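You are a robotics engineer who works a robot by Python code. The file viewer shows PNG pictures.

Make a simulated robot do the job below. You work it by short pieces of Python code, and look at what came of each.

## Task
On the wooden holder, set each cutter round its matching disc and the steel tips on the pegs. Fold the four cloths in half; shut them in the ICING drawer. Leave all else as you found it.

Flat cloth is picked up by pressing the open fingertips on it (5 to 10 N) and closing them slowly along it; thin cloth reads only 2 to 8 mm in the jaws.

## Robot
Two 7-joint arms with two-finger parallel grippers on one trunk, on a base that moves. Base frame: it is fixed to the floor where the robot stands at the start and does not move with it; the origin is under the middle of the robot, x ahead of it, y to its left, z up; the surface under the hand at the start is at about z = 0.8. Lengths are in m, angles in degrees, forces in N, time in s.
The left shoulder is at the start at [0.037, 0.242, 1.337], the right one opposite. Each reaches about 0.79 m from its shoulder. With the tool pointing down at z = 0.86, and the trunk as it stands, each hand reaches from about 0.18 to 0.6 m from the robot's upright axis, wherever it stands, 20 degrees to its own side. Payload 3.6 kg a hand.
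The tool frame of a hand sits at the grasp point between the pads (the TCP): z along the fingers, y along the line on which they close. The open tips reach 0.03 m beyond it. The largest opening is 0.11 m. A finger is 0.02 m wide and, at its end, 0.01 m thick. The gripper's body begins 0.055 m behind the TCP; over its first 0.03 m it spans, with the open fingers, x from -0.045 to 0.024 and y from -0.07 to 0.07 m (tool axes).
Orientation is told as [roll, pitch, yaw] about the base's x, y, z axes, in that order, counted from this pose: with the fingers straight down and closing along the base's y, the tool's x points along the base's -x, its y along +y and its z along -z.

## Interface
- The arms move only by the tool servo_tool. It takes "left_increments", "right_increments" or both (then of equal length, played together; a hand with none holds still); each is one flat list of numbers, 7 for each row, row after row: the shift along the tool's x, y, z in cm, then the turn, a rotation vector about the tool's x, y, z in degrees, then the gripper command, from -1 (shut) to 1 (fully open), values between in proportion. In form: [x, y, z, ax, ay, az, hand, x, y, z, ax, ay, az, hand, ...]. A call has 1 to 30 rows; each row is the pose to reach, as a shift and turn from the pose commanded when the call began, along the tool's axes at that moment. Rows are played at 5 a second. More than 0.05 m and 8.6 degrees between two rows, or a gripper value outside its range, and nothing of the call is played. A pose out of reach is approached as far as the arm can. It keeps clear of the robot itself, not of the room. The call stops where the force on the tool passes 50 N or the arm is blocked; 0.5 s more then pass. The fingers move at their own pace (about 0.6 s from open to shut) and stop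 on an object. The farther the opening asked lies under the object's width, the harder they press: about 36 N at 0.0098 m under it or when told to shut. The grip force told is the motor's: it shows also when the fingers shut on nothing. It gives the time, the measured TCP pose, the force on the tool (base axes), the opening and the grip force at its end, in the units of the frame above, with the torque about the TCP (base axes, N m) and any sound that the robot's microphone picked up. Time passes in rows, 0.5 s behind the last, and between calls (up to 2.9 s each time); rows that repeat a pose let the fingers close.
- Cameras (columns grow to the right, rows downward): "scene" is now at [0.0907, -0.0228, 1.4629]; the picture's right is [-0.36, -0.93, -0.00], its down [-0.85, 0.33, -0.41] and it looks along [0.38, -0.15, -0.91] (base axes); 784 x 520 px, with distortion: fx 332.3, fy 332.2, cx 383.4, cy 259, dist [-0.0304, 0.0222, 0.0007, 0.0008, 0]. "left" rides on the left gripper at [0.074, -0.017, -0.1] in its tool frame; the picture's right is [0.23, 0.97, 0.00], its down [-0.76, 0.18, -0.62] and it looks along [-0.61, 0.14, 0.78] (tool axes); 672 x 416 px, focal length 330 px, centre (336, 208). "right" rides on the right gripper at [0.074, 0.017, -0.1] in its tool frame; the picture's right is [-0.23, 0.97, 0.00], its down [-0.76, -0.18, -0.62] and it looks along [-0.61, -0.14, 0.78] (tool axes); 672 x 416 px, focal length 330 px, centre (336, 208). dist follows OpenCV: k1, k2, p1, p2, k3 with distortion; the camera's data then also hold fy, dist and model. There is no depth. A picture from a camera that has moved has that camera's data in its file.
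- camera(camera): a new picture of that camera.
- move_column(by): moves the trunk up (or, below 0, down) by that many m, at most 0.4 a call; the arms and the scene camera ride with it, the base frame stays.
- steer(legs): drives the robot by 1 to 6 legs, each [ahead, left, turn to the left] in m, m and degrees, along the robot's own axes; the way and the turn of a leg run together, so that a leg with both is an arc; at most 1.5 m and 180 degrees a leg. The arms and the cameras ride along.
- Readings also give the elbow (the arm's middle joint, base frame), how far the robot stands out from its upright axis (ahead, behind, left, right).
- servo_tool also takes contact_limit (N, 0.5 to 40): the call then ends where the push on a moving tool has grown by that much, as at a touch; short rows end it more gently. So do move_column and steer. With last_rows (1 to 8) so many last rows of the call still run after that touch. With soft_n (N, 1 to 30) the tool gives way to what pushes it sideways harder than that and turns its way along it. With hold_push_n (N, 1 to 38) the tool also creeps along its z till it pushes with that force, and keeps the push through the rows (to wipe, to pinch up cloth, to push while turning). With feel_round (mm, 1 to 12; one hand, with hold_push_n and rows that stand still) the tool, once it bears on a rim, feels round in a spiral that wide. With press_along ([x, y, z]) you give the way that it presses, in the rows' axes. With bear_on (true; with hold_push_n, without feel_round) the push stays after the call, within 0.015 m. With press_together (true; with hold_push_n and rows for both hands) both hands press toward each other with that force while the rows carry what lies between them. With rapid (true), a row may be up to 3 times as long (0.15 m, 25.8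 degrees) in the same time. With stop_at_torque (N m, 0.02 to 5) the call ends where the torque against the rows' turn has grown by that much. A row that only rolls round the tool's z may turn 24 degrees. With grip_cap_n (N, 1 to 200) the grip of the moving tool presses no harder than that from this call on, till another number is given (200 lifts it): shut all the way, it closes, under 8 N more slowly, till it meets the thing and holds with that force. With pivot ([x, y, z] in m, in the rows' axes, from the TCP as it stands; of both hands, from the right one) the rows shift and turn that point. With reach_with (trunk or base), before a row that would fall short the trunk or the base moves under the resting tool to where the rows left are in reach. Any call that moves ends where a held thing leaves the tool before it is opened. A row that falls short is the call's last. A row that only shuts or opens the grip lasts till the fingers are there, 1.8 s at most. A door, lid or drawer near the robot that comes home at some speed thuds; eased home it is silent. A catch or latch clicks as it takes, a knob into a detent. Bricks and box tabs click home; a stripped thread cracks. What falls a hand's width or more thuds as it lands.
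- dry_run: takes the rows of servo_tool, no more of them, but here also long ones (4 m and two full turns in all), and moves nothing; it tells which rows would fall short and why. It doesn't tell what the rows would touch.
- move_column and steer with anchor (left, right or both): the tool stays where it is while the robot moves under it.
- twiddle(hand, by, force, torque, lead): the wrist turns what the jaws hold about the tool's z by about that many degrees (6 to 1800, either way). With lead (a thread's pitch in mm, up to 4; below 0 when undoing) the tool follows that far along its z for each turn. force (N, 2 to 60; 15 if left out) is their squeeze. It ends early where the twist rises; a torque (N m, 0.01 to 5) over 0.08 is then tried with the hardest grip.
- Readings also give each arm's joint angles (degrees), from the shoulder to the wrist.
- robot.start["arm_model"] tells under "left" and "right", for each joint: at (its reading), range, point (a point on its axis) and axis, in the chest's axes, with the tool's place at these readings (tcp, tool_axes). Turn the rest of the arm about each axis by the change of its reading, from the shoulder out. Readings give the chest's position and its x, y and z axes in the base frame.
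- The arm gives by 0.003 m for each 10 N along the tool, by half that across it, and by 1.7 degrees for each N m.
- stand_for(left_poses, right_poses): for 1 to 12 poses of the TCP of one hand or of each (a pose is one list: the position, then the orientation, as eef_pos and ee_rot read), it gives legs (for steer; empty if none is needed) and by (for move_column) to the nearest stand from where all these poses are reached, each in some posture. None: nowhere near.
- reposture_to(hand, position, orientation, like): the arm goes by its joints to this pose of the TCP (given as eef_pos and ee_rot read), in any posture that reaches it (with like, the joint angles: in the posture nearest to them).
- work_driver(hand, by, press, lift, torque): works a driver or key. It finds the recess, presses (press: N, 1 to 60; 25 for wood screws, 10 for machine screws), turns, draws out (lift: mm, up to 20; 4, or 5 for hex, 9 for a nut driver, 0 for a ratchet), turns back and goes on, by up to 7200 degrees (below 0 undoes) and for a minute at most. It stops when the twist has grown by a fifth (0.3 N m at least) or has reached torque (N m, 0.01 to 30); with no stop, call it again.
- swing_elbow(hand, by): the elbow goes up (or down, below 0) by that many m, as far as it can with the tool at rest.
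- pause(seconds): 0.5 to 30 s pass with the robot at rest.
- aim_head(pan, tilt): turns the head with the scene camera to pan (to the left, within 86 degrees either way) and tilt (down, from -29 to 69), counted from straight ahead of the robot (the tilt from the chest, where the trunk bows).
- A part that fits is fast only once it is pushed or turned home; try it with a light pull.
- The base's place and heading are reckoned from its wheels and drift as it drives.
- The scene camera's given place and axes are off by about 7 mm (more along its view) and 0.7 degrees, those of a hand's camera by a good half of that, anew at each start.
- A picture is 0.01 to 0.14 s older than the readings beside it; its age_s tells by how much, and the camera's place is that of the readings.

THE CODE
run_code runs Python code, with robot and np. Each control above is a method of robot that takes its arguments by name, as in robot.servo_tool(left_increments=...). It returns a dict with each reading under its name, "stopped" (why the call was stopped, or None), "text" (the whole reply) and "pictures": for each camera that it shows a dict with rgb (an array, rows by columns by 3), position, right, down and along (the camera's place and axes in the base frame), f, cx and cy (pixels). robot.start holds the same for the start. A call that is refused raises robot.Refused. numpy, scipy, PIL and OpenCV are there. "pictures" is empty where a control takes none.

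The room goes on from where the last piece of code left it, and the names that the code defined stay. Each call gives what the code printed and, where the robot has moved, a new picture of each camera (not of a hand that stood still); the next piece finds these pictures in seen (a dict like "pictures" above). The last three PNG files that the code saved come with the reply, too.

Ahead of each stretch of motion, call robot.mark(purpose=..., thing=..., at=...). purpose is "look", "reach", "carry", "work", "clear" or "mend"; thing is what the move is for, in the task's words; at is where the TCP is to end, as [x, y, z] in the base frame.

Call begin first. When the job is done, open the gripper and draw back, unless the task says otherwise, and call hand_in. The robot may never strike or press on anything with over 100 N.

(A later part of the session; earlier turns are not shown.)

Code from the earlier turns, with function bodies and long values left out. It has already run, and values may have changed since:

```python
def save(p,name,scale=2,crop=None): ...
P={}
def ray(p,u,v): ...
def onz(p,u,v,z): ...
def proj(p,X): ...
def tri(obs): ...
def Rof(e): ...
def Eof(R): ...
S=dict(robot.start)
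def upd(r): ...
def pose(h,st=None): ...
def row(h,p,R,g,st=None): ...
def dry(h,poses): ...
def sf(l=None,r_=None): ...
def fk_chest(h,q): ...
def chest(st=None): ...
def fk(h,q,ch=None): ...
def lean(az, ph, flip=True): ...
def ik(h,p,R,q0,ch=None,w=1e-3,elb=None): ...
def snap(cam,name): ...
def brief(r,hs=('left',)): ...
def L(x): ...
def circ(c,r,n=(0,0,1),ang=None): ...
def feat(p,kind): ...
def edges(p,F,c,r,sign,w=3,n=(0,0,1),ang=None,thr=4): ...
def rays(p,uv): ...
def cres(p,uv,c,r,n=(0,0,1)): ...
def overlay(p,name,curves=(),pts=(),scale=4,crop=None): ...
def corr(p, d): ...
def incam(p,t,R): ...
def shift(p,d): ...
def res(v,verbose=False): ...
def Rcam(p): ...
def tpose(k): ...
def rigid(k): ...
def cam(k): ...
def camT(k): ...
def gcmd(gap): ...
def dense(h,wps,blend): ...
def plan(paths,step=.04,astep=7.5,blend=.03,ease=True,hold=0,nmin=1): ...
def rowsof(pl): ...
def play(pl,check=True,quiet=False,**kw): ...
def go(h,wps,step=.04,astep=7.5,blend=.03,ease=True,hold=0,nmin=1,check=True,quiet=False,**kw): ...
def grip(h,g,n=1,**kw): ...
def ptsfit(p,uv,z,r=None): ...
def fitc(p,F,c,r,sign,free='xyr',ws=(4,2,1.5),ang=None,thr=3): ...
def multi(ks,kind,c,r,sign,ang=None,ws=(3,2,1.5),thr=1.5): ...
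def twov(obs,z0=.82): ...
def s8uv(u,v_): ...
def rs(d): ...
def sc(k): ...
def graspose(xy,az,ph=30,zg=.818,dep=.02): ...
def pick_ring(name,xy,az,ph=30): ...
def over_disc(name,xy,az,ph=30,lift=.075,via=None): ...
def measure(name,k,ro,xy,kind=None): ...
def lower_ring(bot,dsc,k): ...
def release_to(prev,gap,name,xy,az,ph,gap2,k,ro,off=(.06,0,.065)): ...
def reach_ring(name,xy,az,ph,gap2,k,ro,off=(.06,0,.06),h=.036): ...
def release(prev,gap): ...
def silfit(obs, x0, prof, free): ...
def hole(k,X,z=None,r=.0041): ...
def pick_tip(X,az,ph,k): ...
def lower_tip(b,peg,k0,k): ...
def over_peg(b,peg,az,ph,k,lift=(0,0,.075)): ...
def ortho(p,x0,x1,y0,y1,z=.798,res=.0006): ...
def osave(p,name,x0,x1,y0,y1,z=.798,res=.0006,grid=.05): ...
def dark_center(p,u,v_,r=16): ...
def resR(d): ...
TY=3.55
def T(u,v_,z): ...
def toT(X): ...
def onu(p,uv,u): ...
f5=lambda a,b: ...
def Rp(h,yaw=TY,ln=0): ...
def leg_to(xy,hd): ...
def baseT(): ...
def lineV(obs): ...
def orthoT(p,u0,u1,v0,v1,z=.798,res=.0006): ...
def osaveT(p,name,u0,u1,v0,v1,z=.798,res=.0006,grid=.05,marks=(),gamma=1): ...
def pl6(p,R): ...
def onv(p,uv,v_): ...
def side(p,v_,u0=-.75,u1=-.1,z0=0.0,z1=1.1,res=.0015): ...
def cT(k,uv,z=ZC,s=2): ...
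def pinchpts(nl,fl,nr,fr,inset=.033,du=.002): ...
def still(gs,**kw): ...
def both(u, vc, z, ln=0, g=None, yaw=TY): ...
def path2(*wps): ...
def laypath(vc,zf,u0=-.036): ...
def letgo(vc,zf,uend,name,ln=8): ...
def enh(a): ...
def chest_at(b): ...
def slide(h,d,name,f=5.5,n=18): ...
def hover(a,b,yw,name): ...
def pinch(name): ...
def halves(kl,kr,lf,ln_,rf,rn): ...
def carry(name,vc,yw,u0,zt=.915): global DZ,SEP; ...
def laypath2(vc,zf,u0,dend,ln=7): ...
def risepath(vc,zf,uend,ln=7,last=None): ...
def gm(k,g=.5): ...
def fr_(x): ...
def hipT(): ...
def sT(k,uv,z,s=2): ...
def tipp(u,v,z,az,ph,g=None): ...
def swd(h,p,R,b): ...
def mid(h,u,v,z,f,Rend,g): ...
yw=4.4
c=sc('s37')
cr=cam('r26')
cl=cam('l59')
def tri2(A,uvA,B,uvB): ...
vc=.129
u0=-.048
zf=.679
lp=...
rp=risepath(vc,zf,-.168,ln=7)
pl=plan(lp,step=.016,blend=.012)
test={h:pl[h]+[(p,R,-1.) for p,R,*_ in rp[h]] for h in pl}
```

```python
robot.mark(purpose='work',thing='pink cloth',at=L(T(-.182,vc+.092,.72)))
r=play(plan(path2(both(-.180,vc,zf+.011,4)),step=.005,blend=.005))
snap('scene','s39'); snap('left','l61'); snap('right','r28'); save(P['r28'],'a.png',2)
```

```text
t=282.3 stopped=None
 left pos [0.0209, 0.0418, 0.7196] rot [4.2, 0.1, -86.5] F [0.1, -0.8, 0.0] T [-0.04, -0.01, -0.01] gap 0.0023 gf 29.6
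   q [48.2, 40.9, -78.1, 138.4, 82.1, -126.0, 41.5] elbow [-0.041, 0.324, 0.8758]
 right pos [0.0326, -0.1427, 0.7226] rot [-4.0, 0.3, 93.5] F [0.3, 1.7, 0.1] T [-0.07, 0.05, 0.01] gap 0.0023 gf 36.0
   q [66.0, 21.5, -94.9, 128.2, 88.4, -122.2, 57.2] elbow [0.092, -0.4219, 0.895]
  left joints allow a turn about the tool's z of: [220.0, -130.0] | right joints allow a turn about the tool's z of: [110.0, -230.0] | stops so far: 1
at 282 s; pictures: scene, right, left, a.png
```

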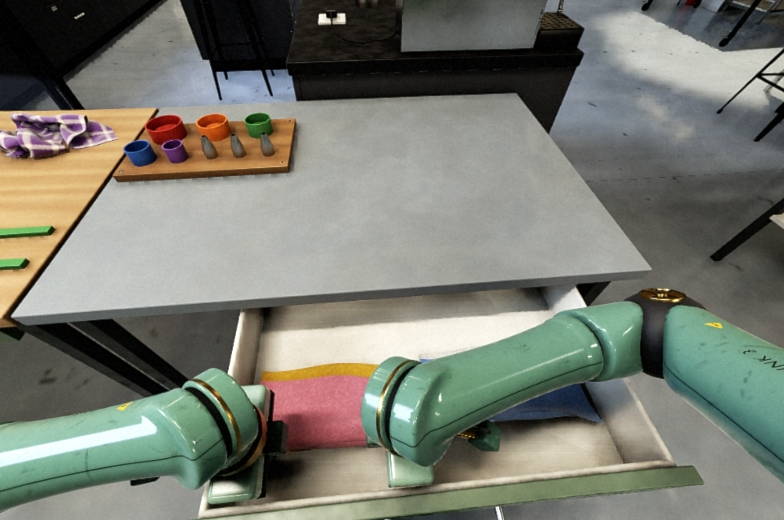

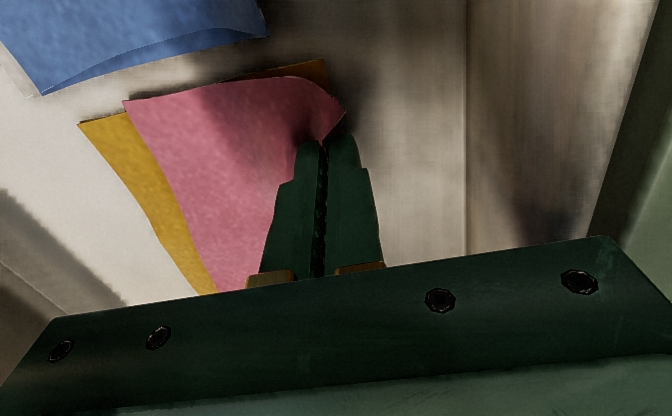

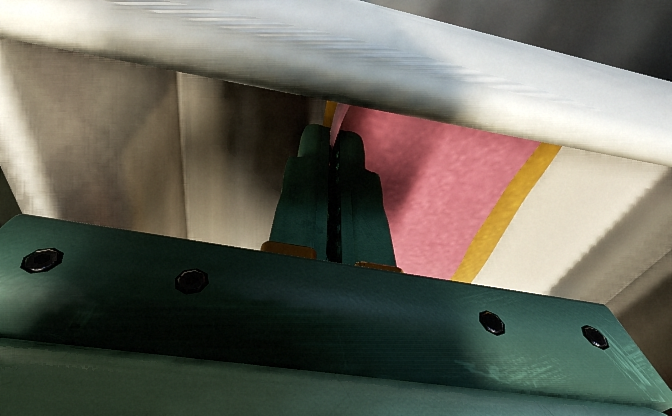

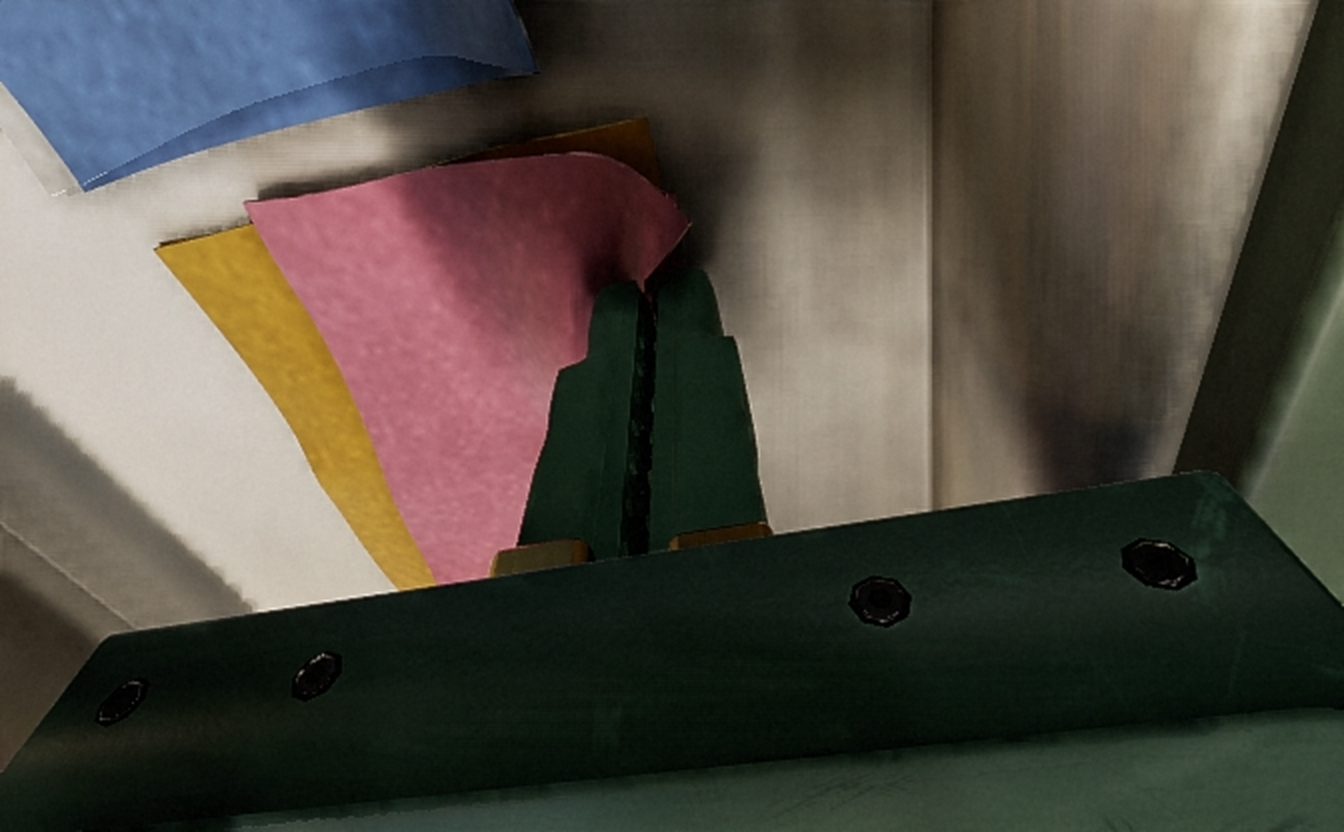

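```python
letgo(vc,zf,-.180,'pink cloth')
rp=path2(both(-.182,vc,zf+.03,2),both(-.177,vc,zf+.055,0),both(-.13,vc,zf+.125,0),both(-.06,vc-.005,.865,0,gcmd(.028)))
r=play(plan(rp,step=.025,blend=.015))
snap('scene','s40'); snap('left','l62'); snap('right','r29'); save(P['s40'],'a.png',4,(230,310,630,480)); save(P['r29'],'b.png',2); save(P['l62'],'c.png',2)
```

```text
t=290.0 stopped=None
 left pos [0.144, 0.044, 0.8951] rot [-0.1, 0.0, -86.4] F [-0.2, 0.1, -0.1] T [-0.03, -0.03, -0.01] gap 0.0281 gf 0.0
   q [86.4, 36.8, -69.5, 124.5, 133.0, -134.1, 44.0] elbow [0.0699, 0.313, 1.0111]
 right pos [0.1554, -0.1411, 0.8972] rot [0.0, -0.5, 93.4] F [0.3, 0.6, -0.1] T [-0.07, 0.03, 0.0] gap 0.0283 gf 0.0
   q [93.0, 22.9, -77.3, 116.6, 129.0, -126.8, 46.9] elbow [0.152, -0.4269, 1.0311]
  left joints allow a turn about the tool's z of: [230.0, -180.0] | right joints allow a turn about the tool's z of: [190.0, -240.0] | stops so far: 1
at 290 s; pictures: scene, right, left, a.png, b.png, c.png
```

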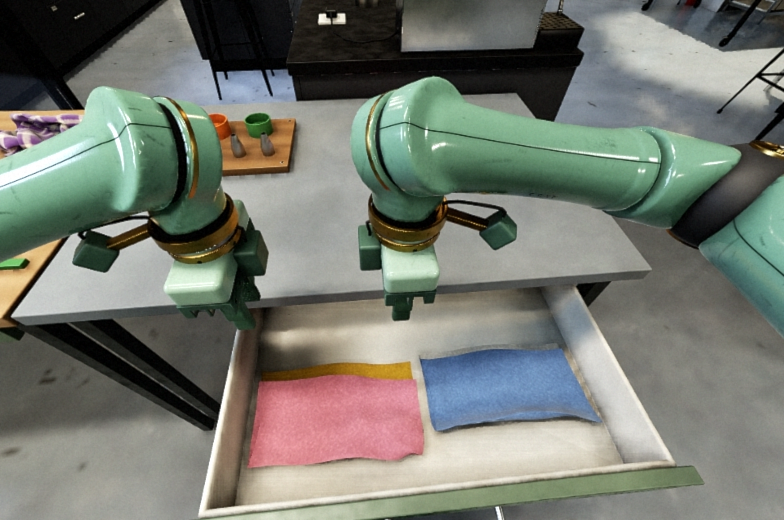

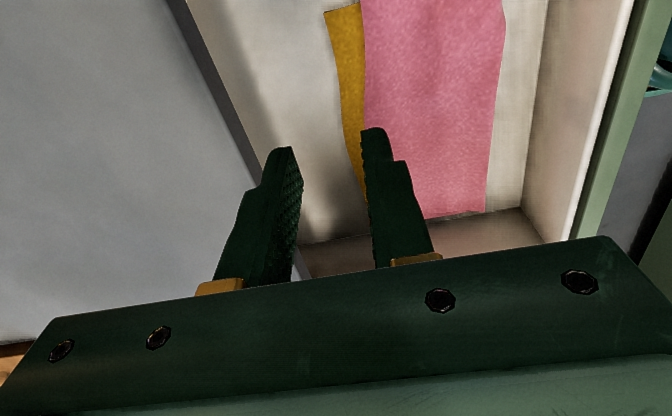

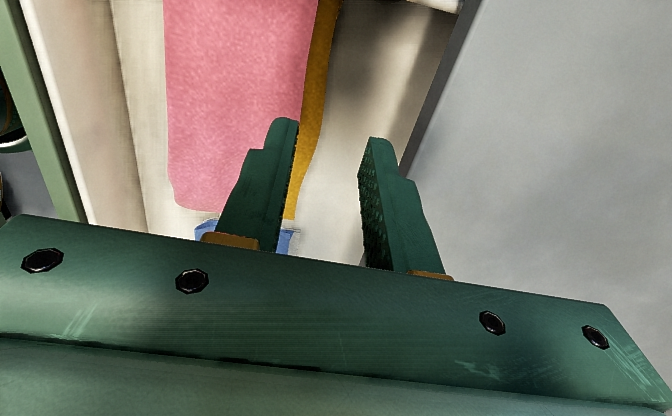

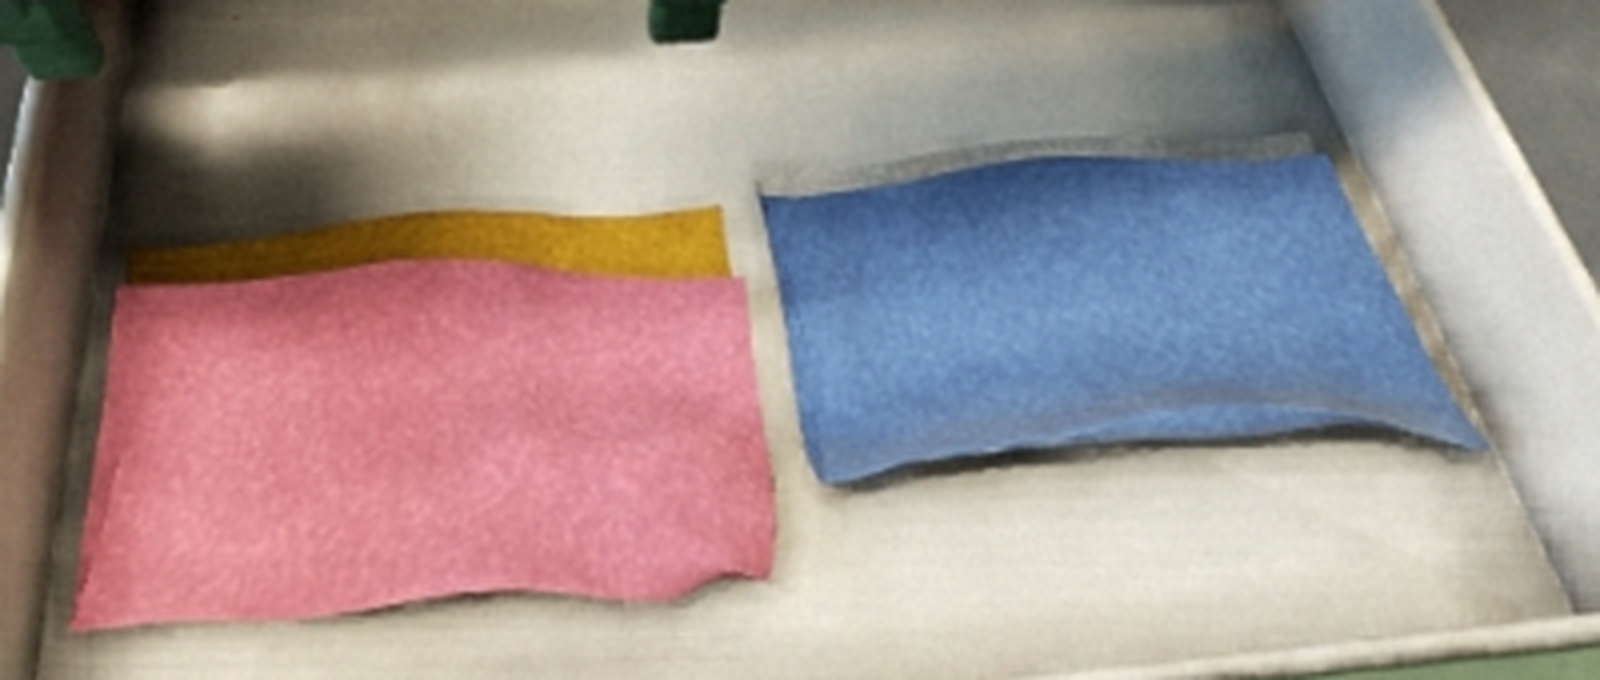

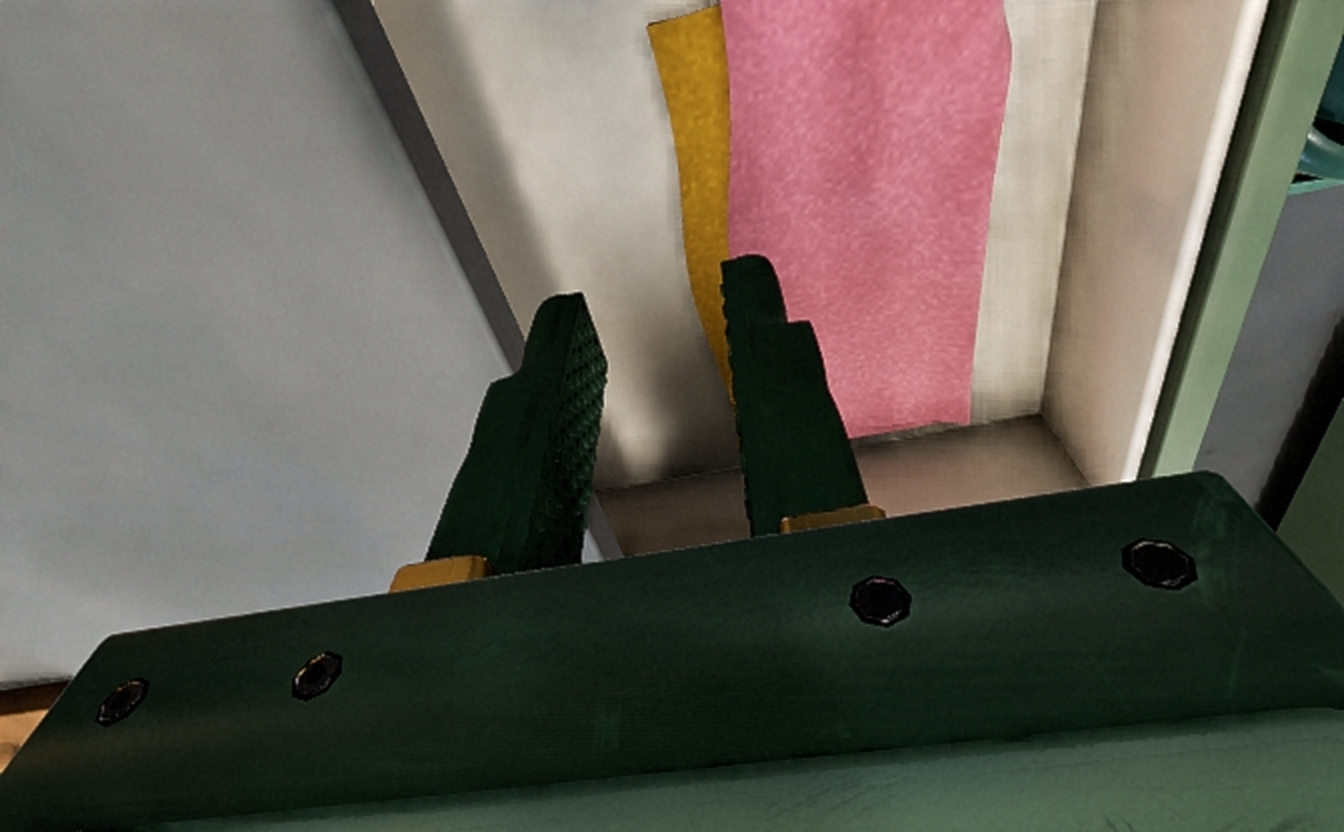

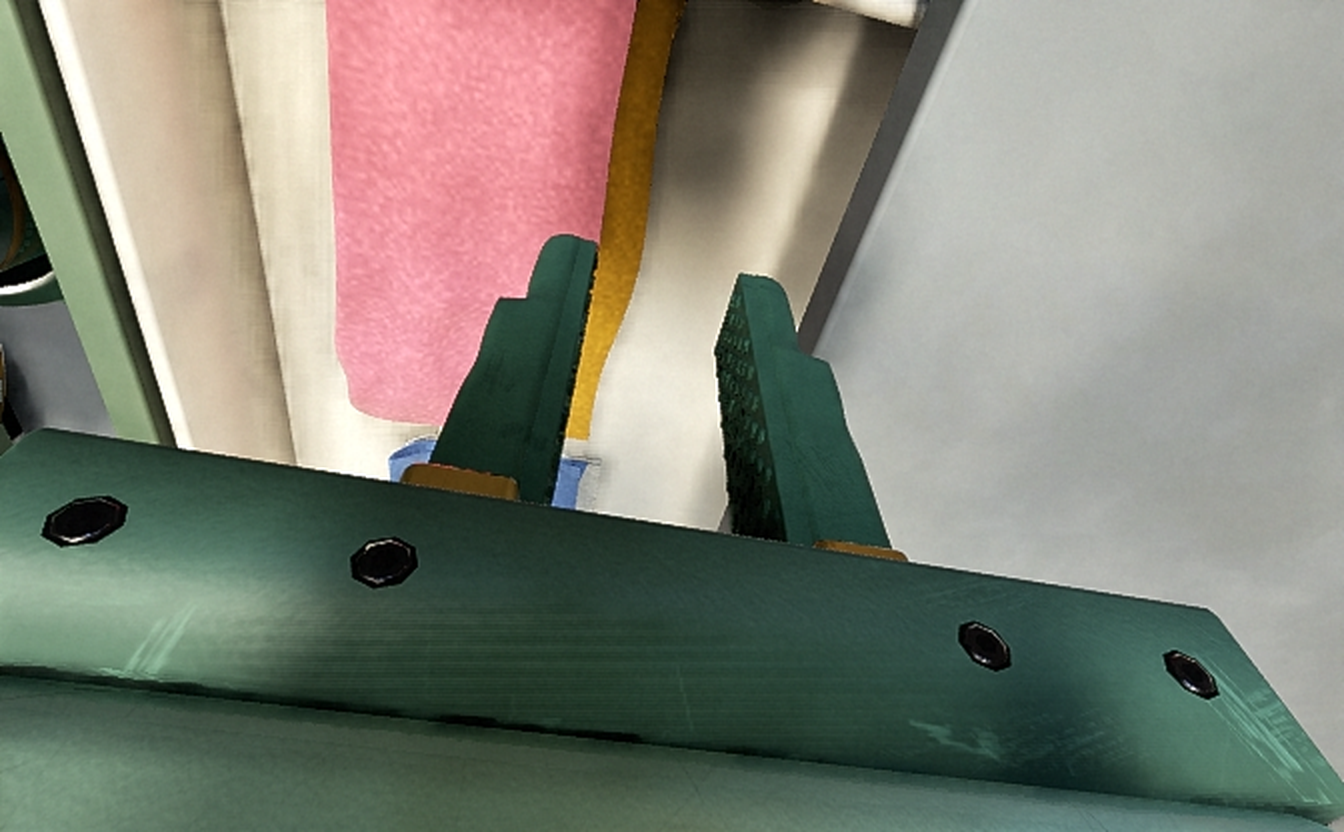

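```python
def cc(x,y): return (230+x/4,310+y/4)
def q(x,y,z): return sT('s40',cc(x,y),z,s=1)
print('pink', [q(*p,.681) for p in [(118,285),(745,279),(770,578),(70,632),(450,259),(500,590)]])
print('blue', [q(*p,.681) for p in [(762,197),(1327,154),(1487,449),(828,486),(1080,156),(1200,158),(1100,440),(1250,430),(1330,424),(1250,402)]])
print('yellow far',[q(*p,.677) for p in [(128,250),(720,206)]],'white far',[q(*p,.677) for p in [(757,180),(1305,133)]])
snap('scene','s41')
im=[np.array(P[k]['rgb'],float) for k in ('s40','s41')]
from PIL import Image
avg=np.mean(im,axis=0).astype(np.uint8)
Image.fromarray(avg).crop((410,335,620,445)).resize((1470,770),Image.BICUBIC).save('a.png')
save(P['s34'],'b.png',7,(410,335,640,455))
```

```text
pink [array([-0.0772,  0.2572]), array([-0.0975,  0.0038]), array([-0.2038,  0.0113]), array([-0.1982,  0.2569]), array([-0.0784,  0.1227]), array([-0.1988,  0.107 ])]
blue [array([-0.0639, -0.0087]), array([-0.0679, -0.2552]), array([-0.187 , -0.2644]), array([-0.1763, -0.015 ]), array([-0.0586, -0.1482]), array([-0.0644, -0.1996]), array([-0.1703, -0.1203]), array([-0.1723, -0.1782]), array([-0.1731, -0.2094]), array([-0.1626, -0.1821])]
yellow far [array([-0.0613,  0.2564]), array([-0.0645,  0.009 ])] white far [array([-0.0545, -0.0084]), array([-0.0559, -0.2521])]
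at 290 s; pictures: a.png, b.png
```

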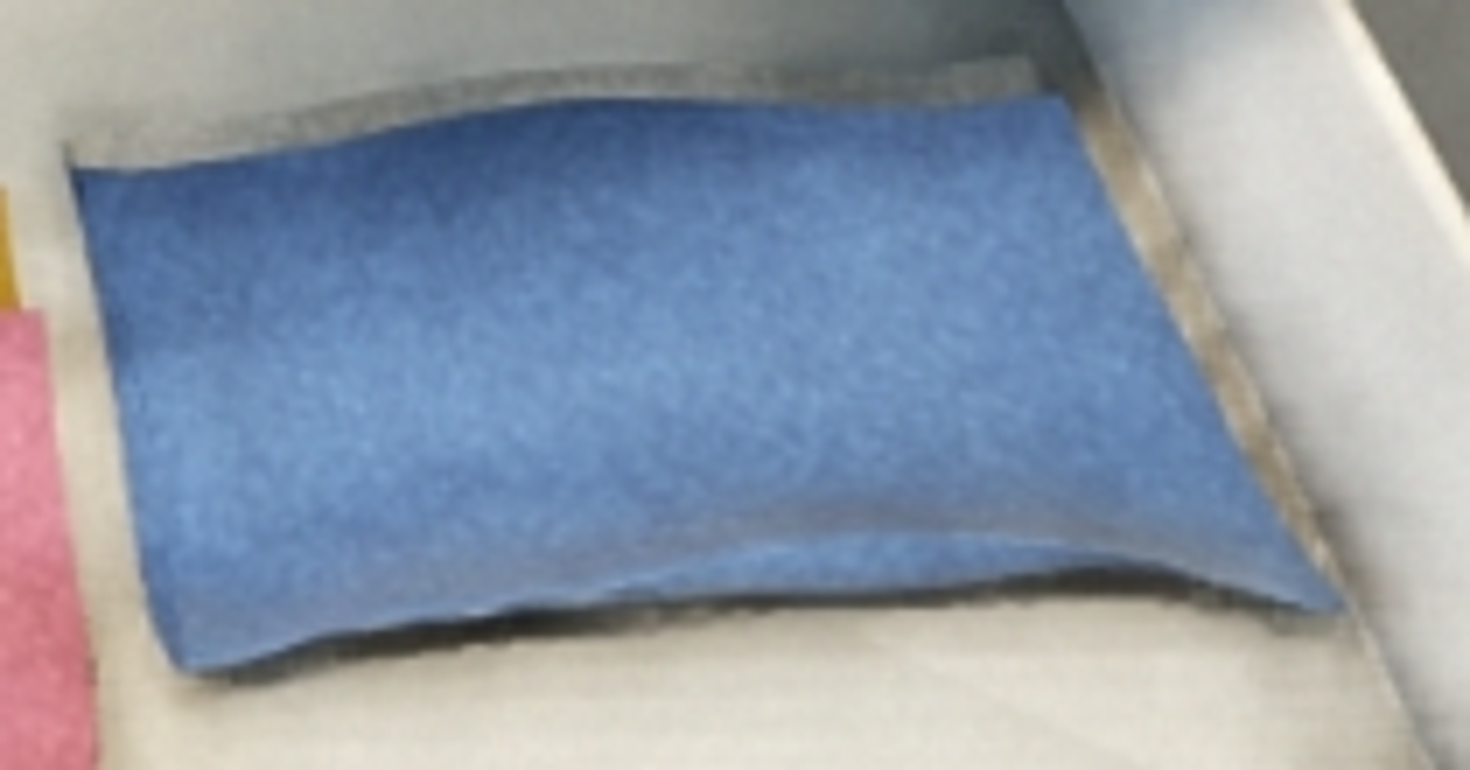

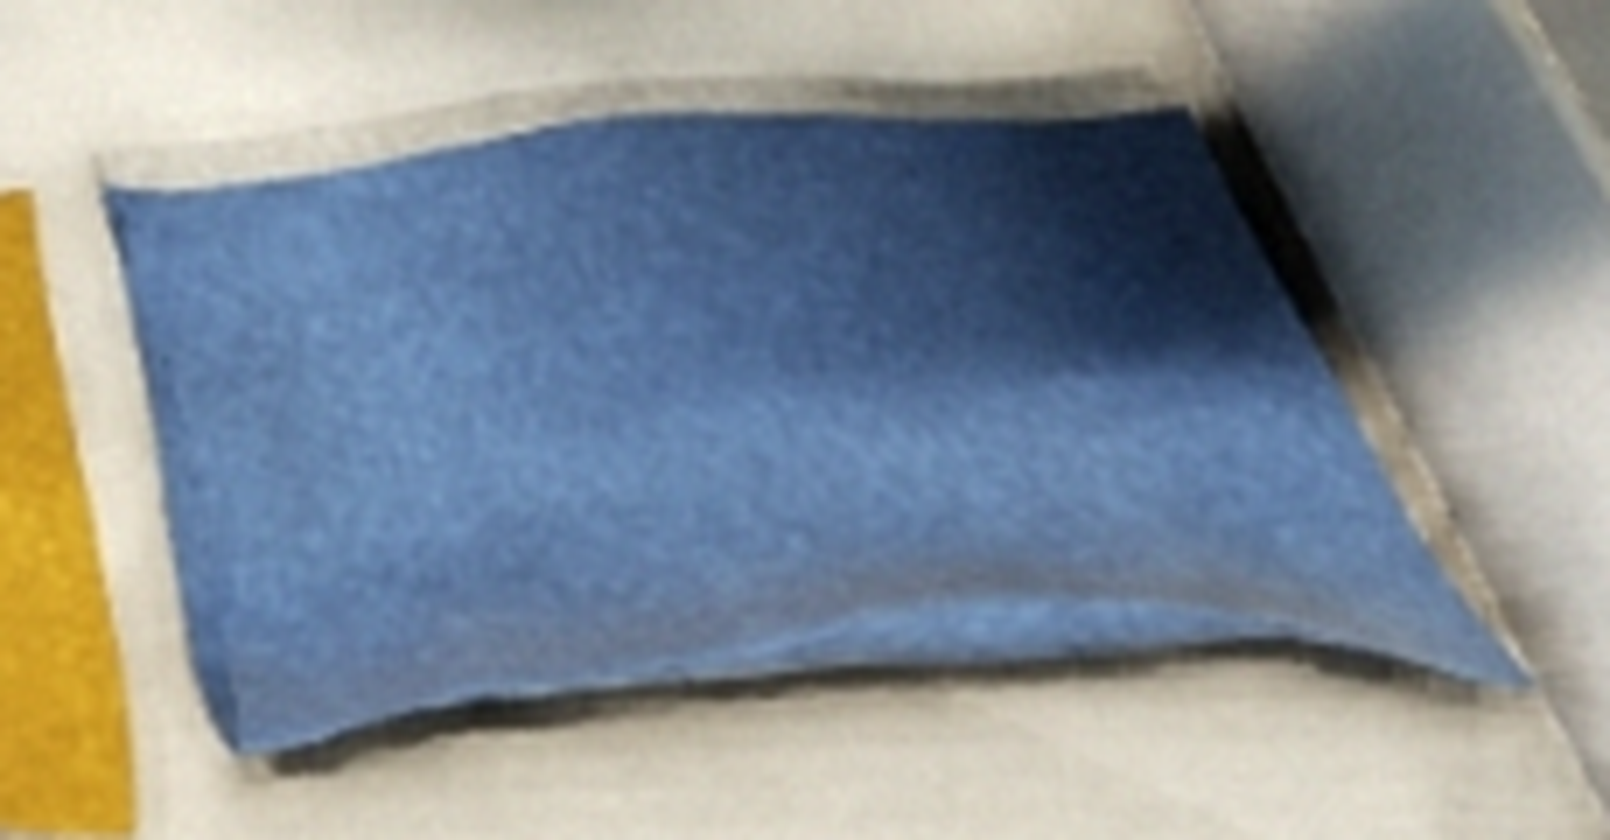

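```python
def rt(u,v,z,ln=0,g=None,az=0):
    R=Rp('right',TY+az,ln); return (T(u,v,z)-.03*R[:,2],R,g)
robot.mark(purpose='reach',thing='blue cloth',at=L(rt(-.138,-.172,.705)[0]))
r=go('right',[rt(-.10,-.11,.82,0,-1.),rt(-.125,-.172,.735,0,-1.)],step=.03,blend=.04)
snap('right','r30'); snap('scene','s42'); save(P['r30'],'a.png',2)
```

```text
t=292.6 stopped=None
 right pos [0.1031, -0.3478, 0.7657] rot [0.0, 0.3, 94.0] F [0.3, 0.7, 0.0] T [-0.09, 0.03, 0.0] gap 0.0 gf 26.5
   q [56.8, 64.2, -66.9, 136.0, 96.6, -109.0, 12.3] elbow [-0.0149, -0.611, 0.973]
  right joints allow a turn about the tool's z of: [160.0, -180.0] | stops so far: 1
at 293 s; pictures: scene, right, a.png
```

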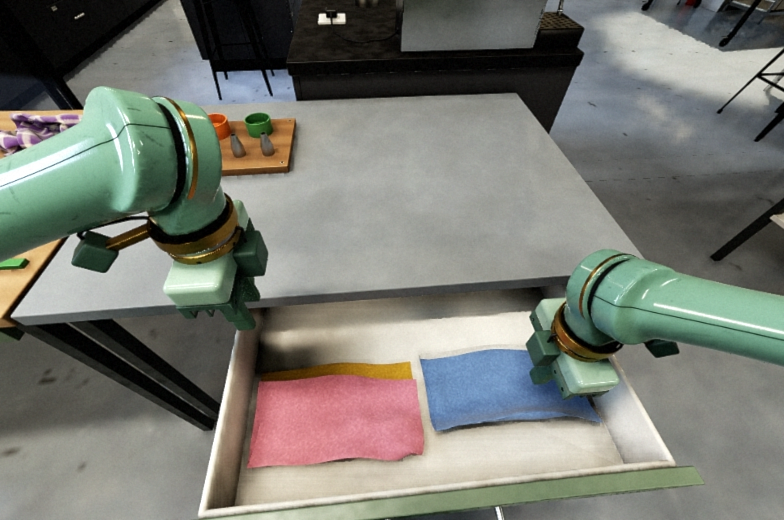

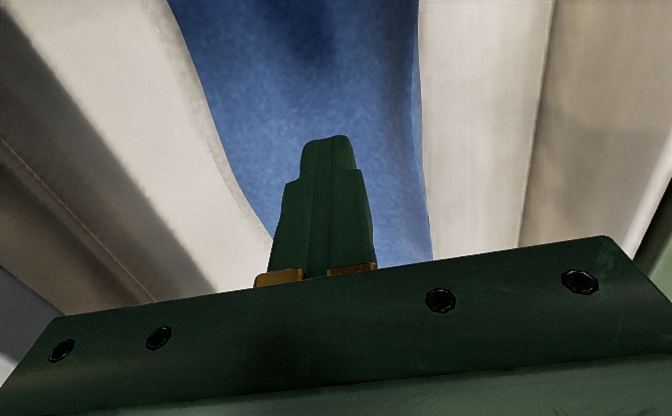

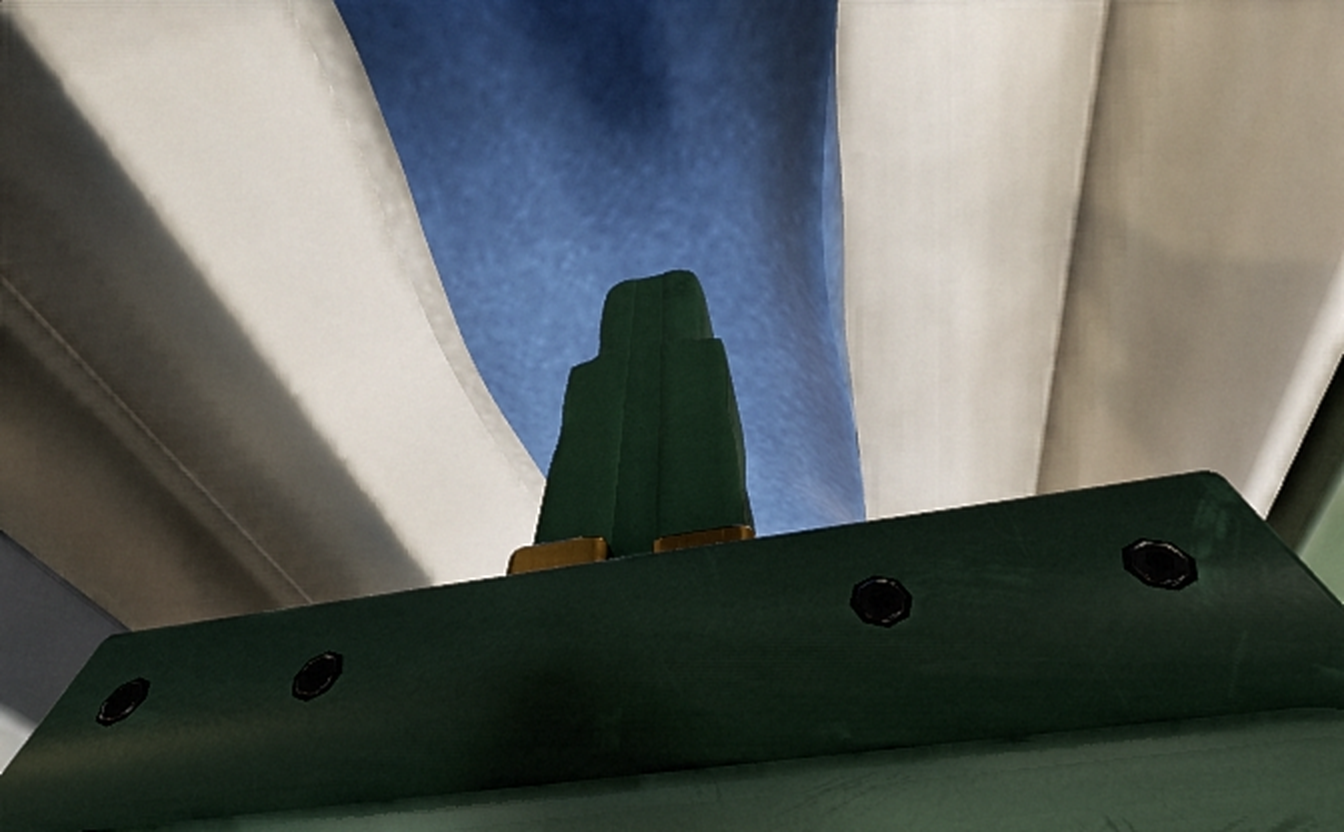

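```python
cs=sc('s40'); cr=cam('r30')
def curve(pts,n=200):
    pts=np.array(pts,float); t=np.linspace(0,len(pts)-1,n); return np.c_[np.interp(t,range(len(pts)),pts[:,0]),np.interp(t,range(len(pts)),pts[:,1])]
def match(sp,rc):
    for p in sp:
        uv=(410+p[0]/7,335+p[1]/7); best=min((tri2(cs,uv,cr,tuple(x/2))[::-1]+(tuple(np.round(x)),) for x in curve(rc)),key=lambda a:a[0]); print(p,best)
print('crest'); match([(640,590),(760,548),(900,532),(1050,540)],[(835,0),(828,80),(824,160),(826,260),(840,350),(857,440),(864,515)])
print('outer'); match([(500,612),(640,602),(760,596),(900,586),(1050,570)],[(837,0),(838,80),(842,160),(845,260),(850,350),(858,440),(865,515)])
print('far edge'); match([(500,110),(600,98),(760,100),(900,106)],[(335,0),(375,100),(412,200),(440,300),(480,390),(545,475)])
print(toT(cr['position']))
save(P['r30'],'a.png',5,(360,0,480,270))
```

```text
crest
(640, 590) (0.0, array([-0.1701, -0.1132,  0.6867]), (np.float64(844.0), np.float64(373.0)))
(760, 548) (0.0, array([-0.167 , -0.1368,  0.6989]), (np.float64(837.0), np.float64(332.0)))
(900, 532) (0.0001, array([-0.1664, -0.1683,  0.6973]), (np.float64(825.0), np.float64(225.0)))
(1050, 540) (0.0001, array([-0.1702, -0.2011,  0.694 ]), (np.float64(828.0), np.float64(82.0)))
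outer
(500, 612) (0.0001, array([-0.1724, -0.081 ,  0.6908]), (np.float64(859.0), np.float64(454.0)))
(640, 602) (0.0001, array([-0.1724, -0.1122,  0.6874]), (np.float64(852.0), np.float64(375.0)))
(760, 596) (0.0, array([-0.173 , -0.1395,  0.6838]), (np.float64(847.0), np.float64(294.0)))
(900, 586) (0.0001, array([-0.1739, -0.1704,  0.6834]), (np.float64(843.0), np.float64(192.0)))
(1050, 570) (0.0, array([-0.1742, -0.2032,  0.6851]), (np.float64(838.0), np.float64(60.0)))
far edge
(500, 110) (0.0, array([-0.0656, -0.1094,  0.6979]), (np.float64(532.0), np.float64(458.0)))
(600, 98) (0.0001, array([-0.0705, -0.1286,  0.7115]), (np.float64(517.0), np.float64(439.0)))
(760, 100) (0.0, array([-0.0895, -0.1485,  0.7478]), (np.float64(535.0), np.float64(462.0)))
(900, 106) (0.0017, array([-0.1025, -0.1654,  0.7722]), (np.float64(545.0), np.float64(475.0)))
[-0.1426 -0.2416  0.8609]
at 293 s; pictures: a.png
```

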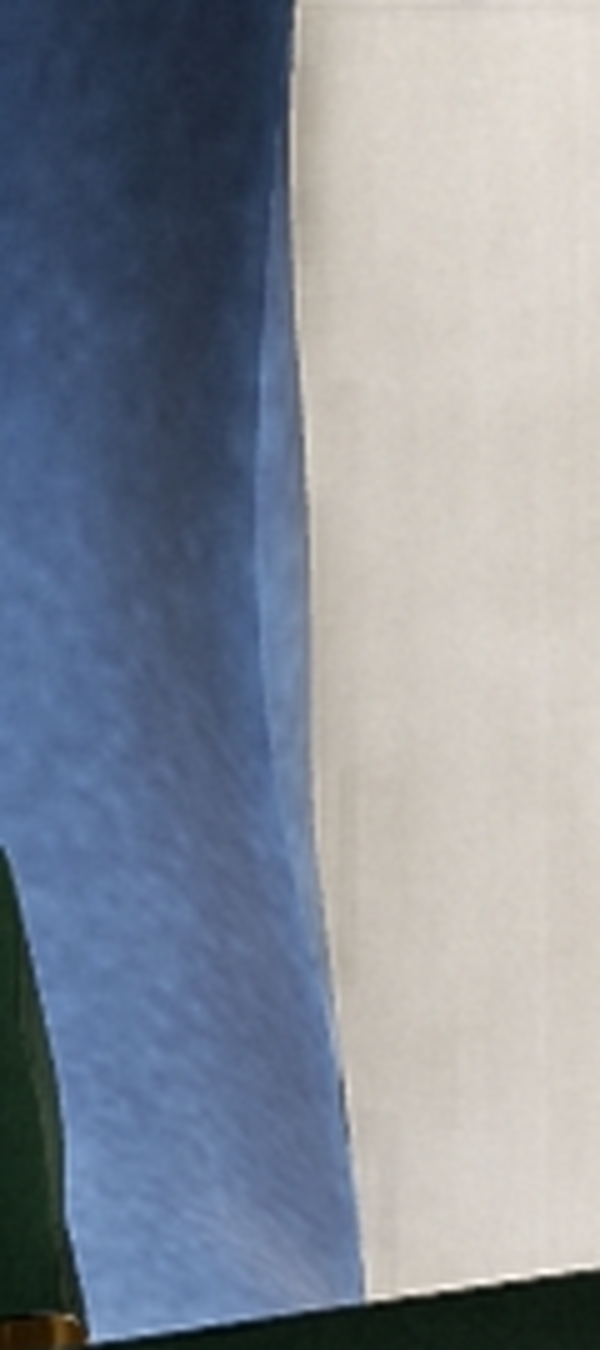

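```python
r=go('right',[rt(-.140,-.168,.696)],step=.02)
robot.mark(purpose='work',thing='blue cloth',at=L(rt(-.180,-.168,.68)[0]))
r=go('right',[rt(-.158,-.168,.6885),rt(-.178,-.168,.6855),rt(-.181,-.168,.677)],step=.005,blend=.005,ease=False,contact_limit=3)
print(toT(pose('right')[0]+.03*pose('right')[1][:,2]))
snap('right','r31'); snap('scene','s43'); save(P['r31'],'a.png',2); save(P['s43'],'b.png',6,(410,335,630,455))
```

```text
t=293.7 stopped=None
 right pos [0.0876, -0.3449, 0.7255] rot [0.0, -0.1, 93.5] F [0.4, 0.7, 0.0] T [-0.07, 0.04, 0.0] gap 0.0 gf 25.9
   q [50.1, 63.2, -68.8, 134.4, 86.1, -103.2, 10.3] elbow [-0.0259, -0.6089, 0.955]
  right joints allow a turn about the tool's z of: [160.0, -180.0] | stops so far: 1
t=296.2 stopped=None
 right pos [0.0462, -0.3467, 0.7076] rot [-0.1, -0.1, 93.5] F [0.4, 0.7, -0.1] T [-0.09, 0.03, 0.0] gap 0.0 gf 25.9
   q [43.8, 65.4, -71.4, 138.8, 76.9, -99.9, 12.6] elbow [-0.0459, -0.6157, 0.9531]
  right joints allow a turn about the tool's z of: [160.0, -180.0] | stops so far: 1
[-0.1813 -0.1677  0.6776]
at 296 s; pictures: scene, right, a.png, b.png
```

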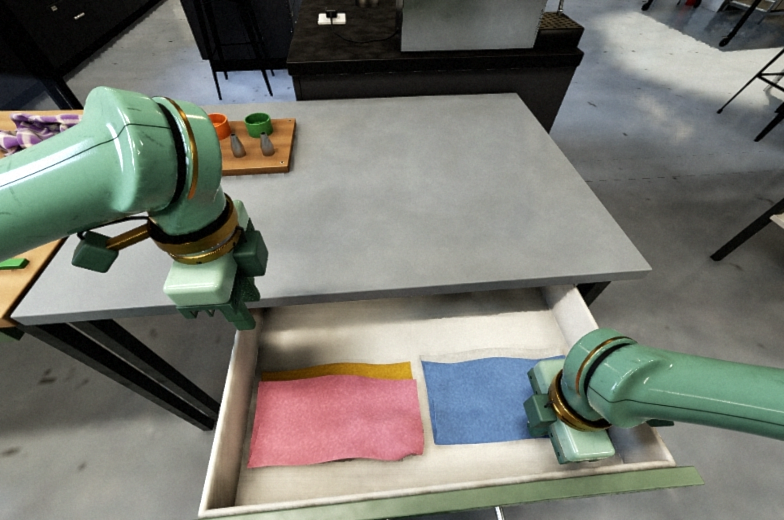

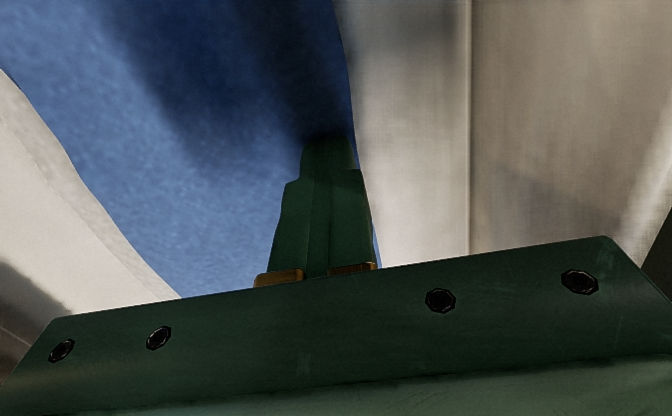

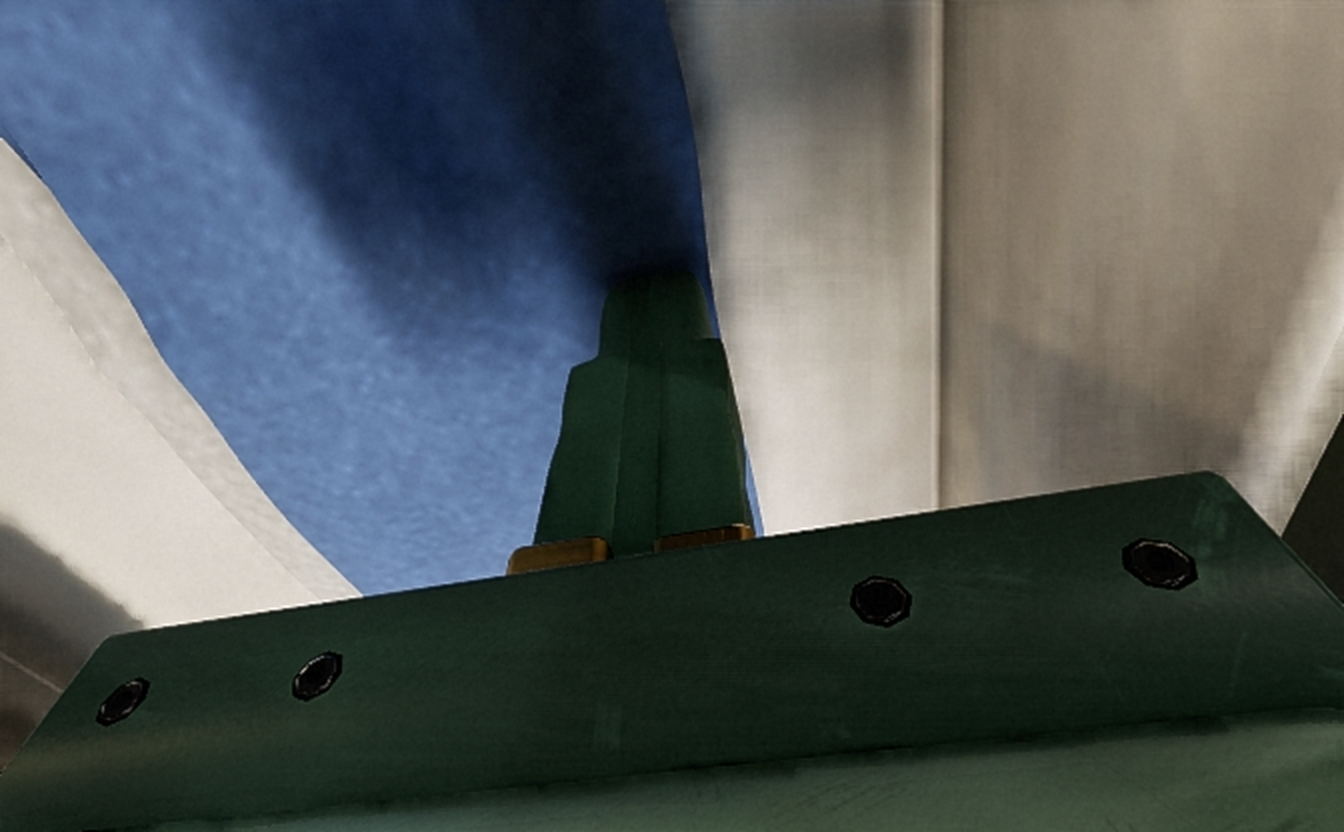

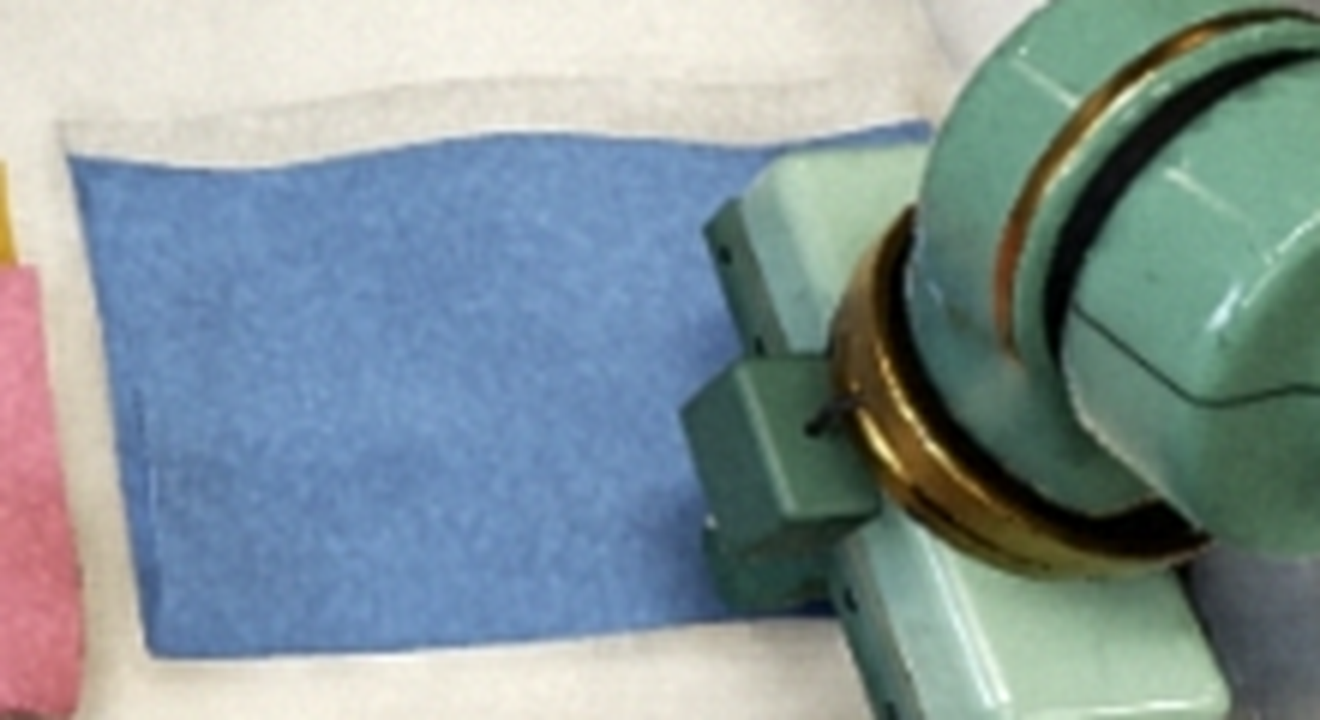

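```python
robot.mark(purpose='clear',thing='blue cloth',at=L(rt(-.06,-.105,.83)[0]))
r=go('right',[rt(-.178,-.168,.705),rt(-.13,-.15,.76),rt(-.06,-.105,.83)],step=.028,blend=.02)
snap('right','r32'); snap('scene','s44'); save(P['s44'],'a.png',4,(230,310,630,480)); save(P['r32'],'b.png',2)
print({k:S[k] for k in S if 'stand' in k or 'robot' in k})
```

```text
t=298.6 stopped=None
 right pos [0.1643, -0.2764, 0.8601] rot [0.1, 0.3, 93.4] F [0.2, 0.7, -0.2] T [-0.08, 0.01, 0.0] gap 0.0 gf 26.0
   q [80.6, 47.6, -69.4, 127.0, 123.8, -127.1, 30.6] elbow [0.0811, -0.5479, 0.9987]
  right joints allow a turn about the tool's z of: [150.0, -220.0] | stops so far: 1
{'robot x, y, heading': [-0.2719, -0.1157, 3.6], 'stands out': [0.48, 0.3, 0.48, 0.52]}
at 299 s; pictures: scene, right, a.png, b.png
```

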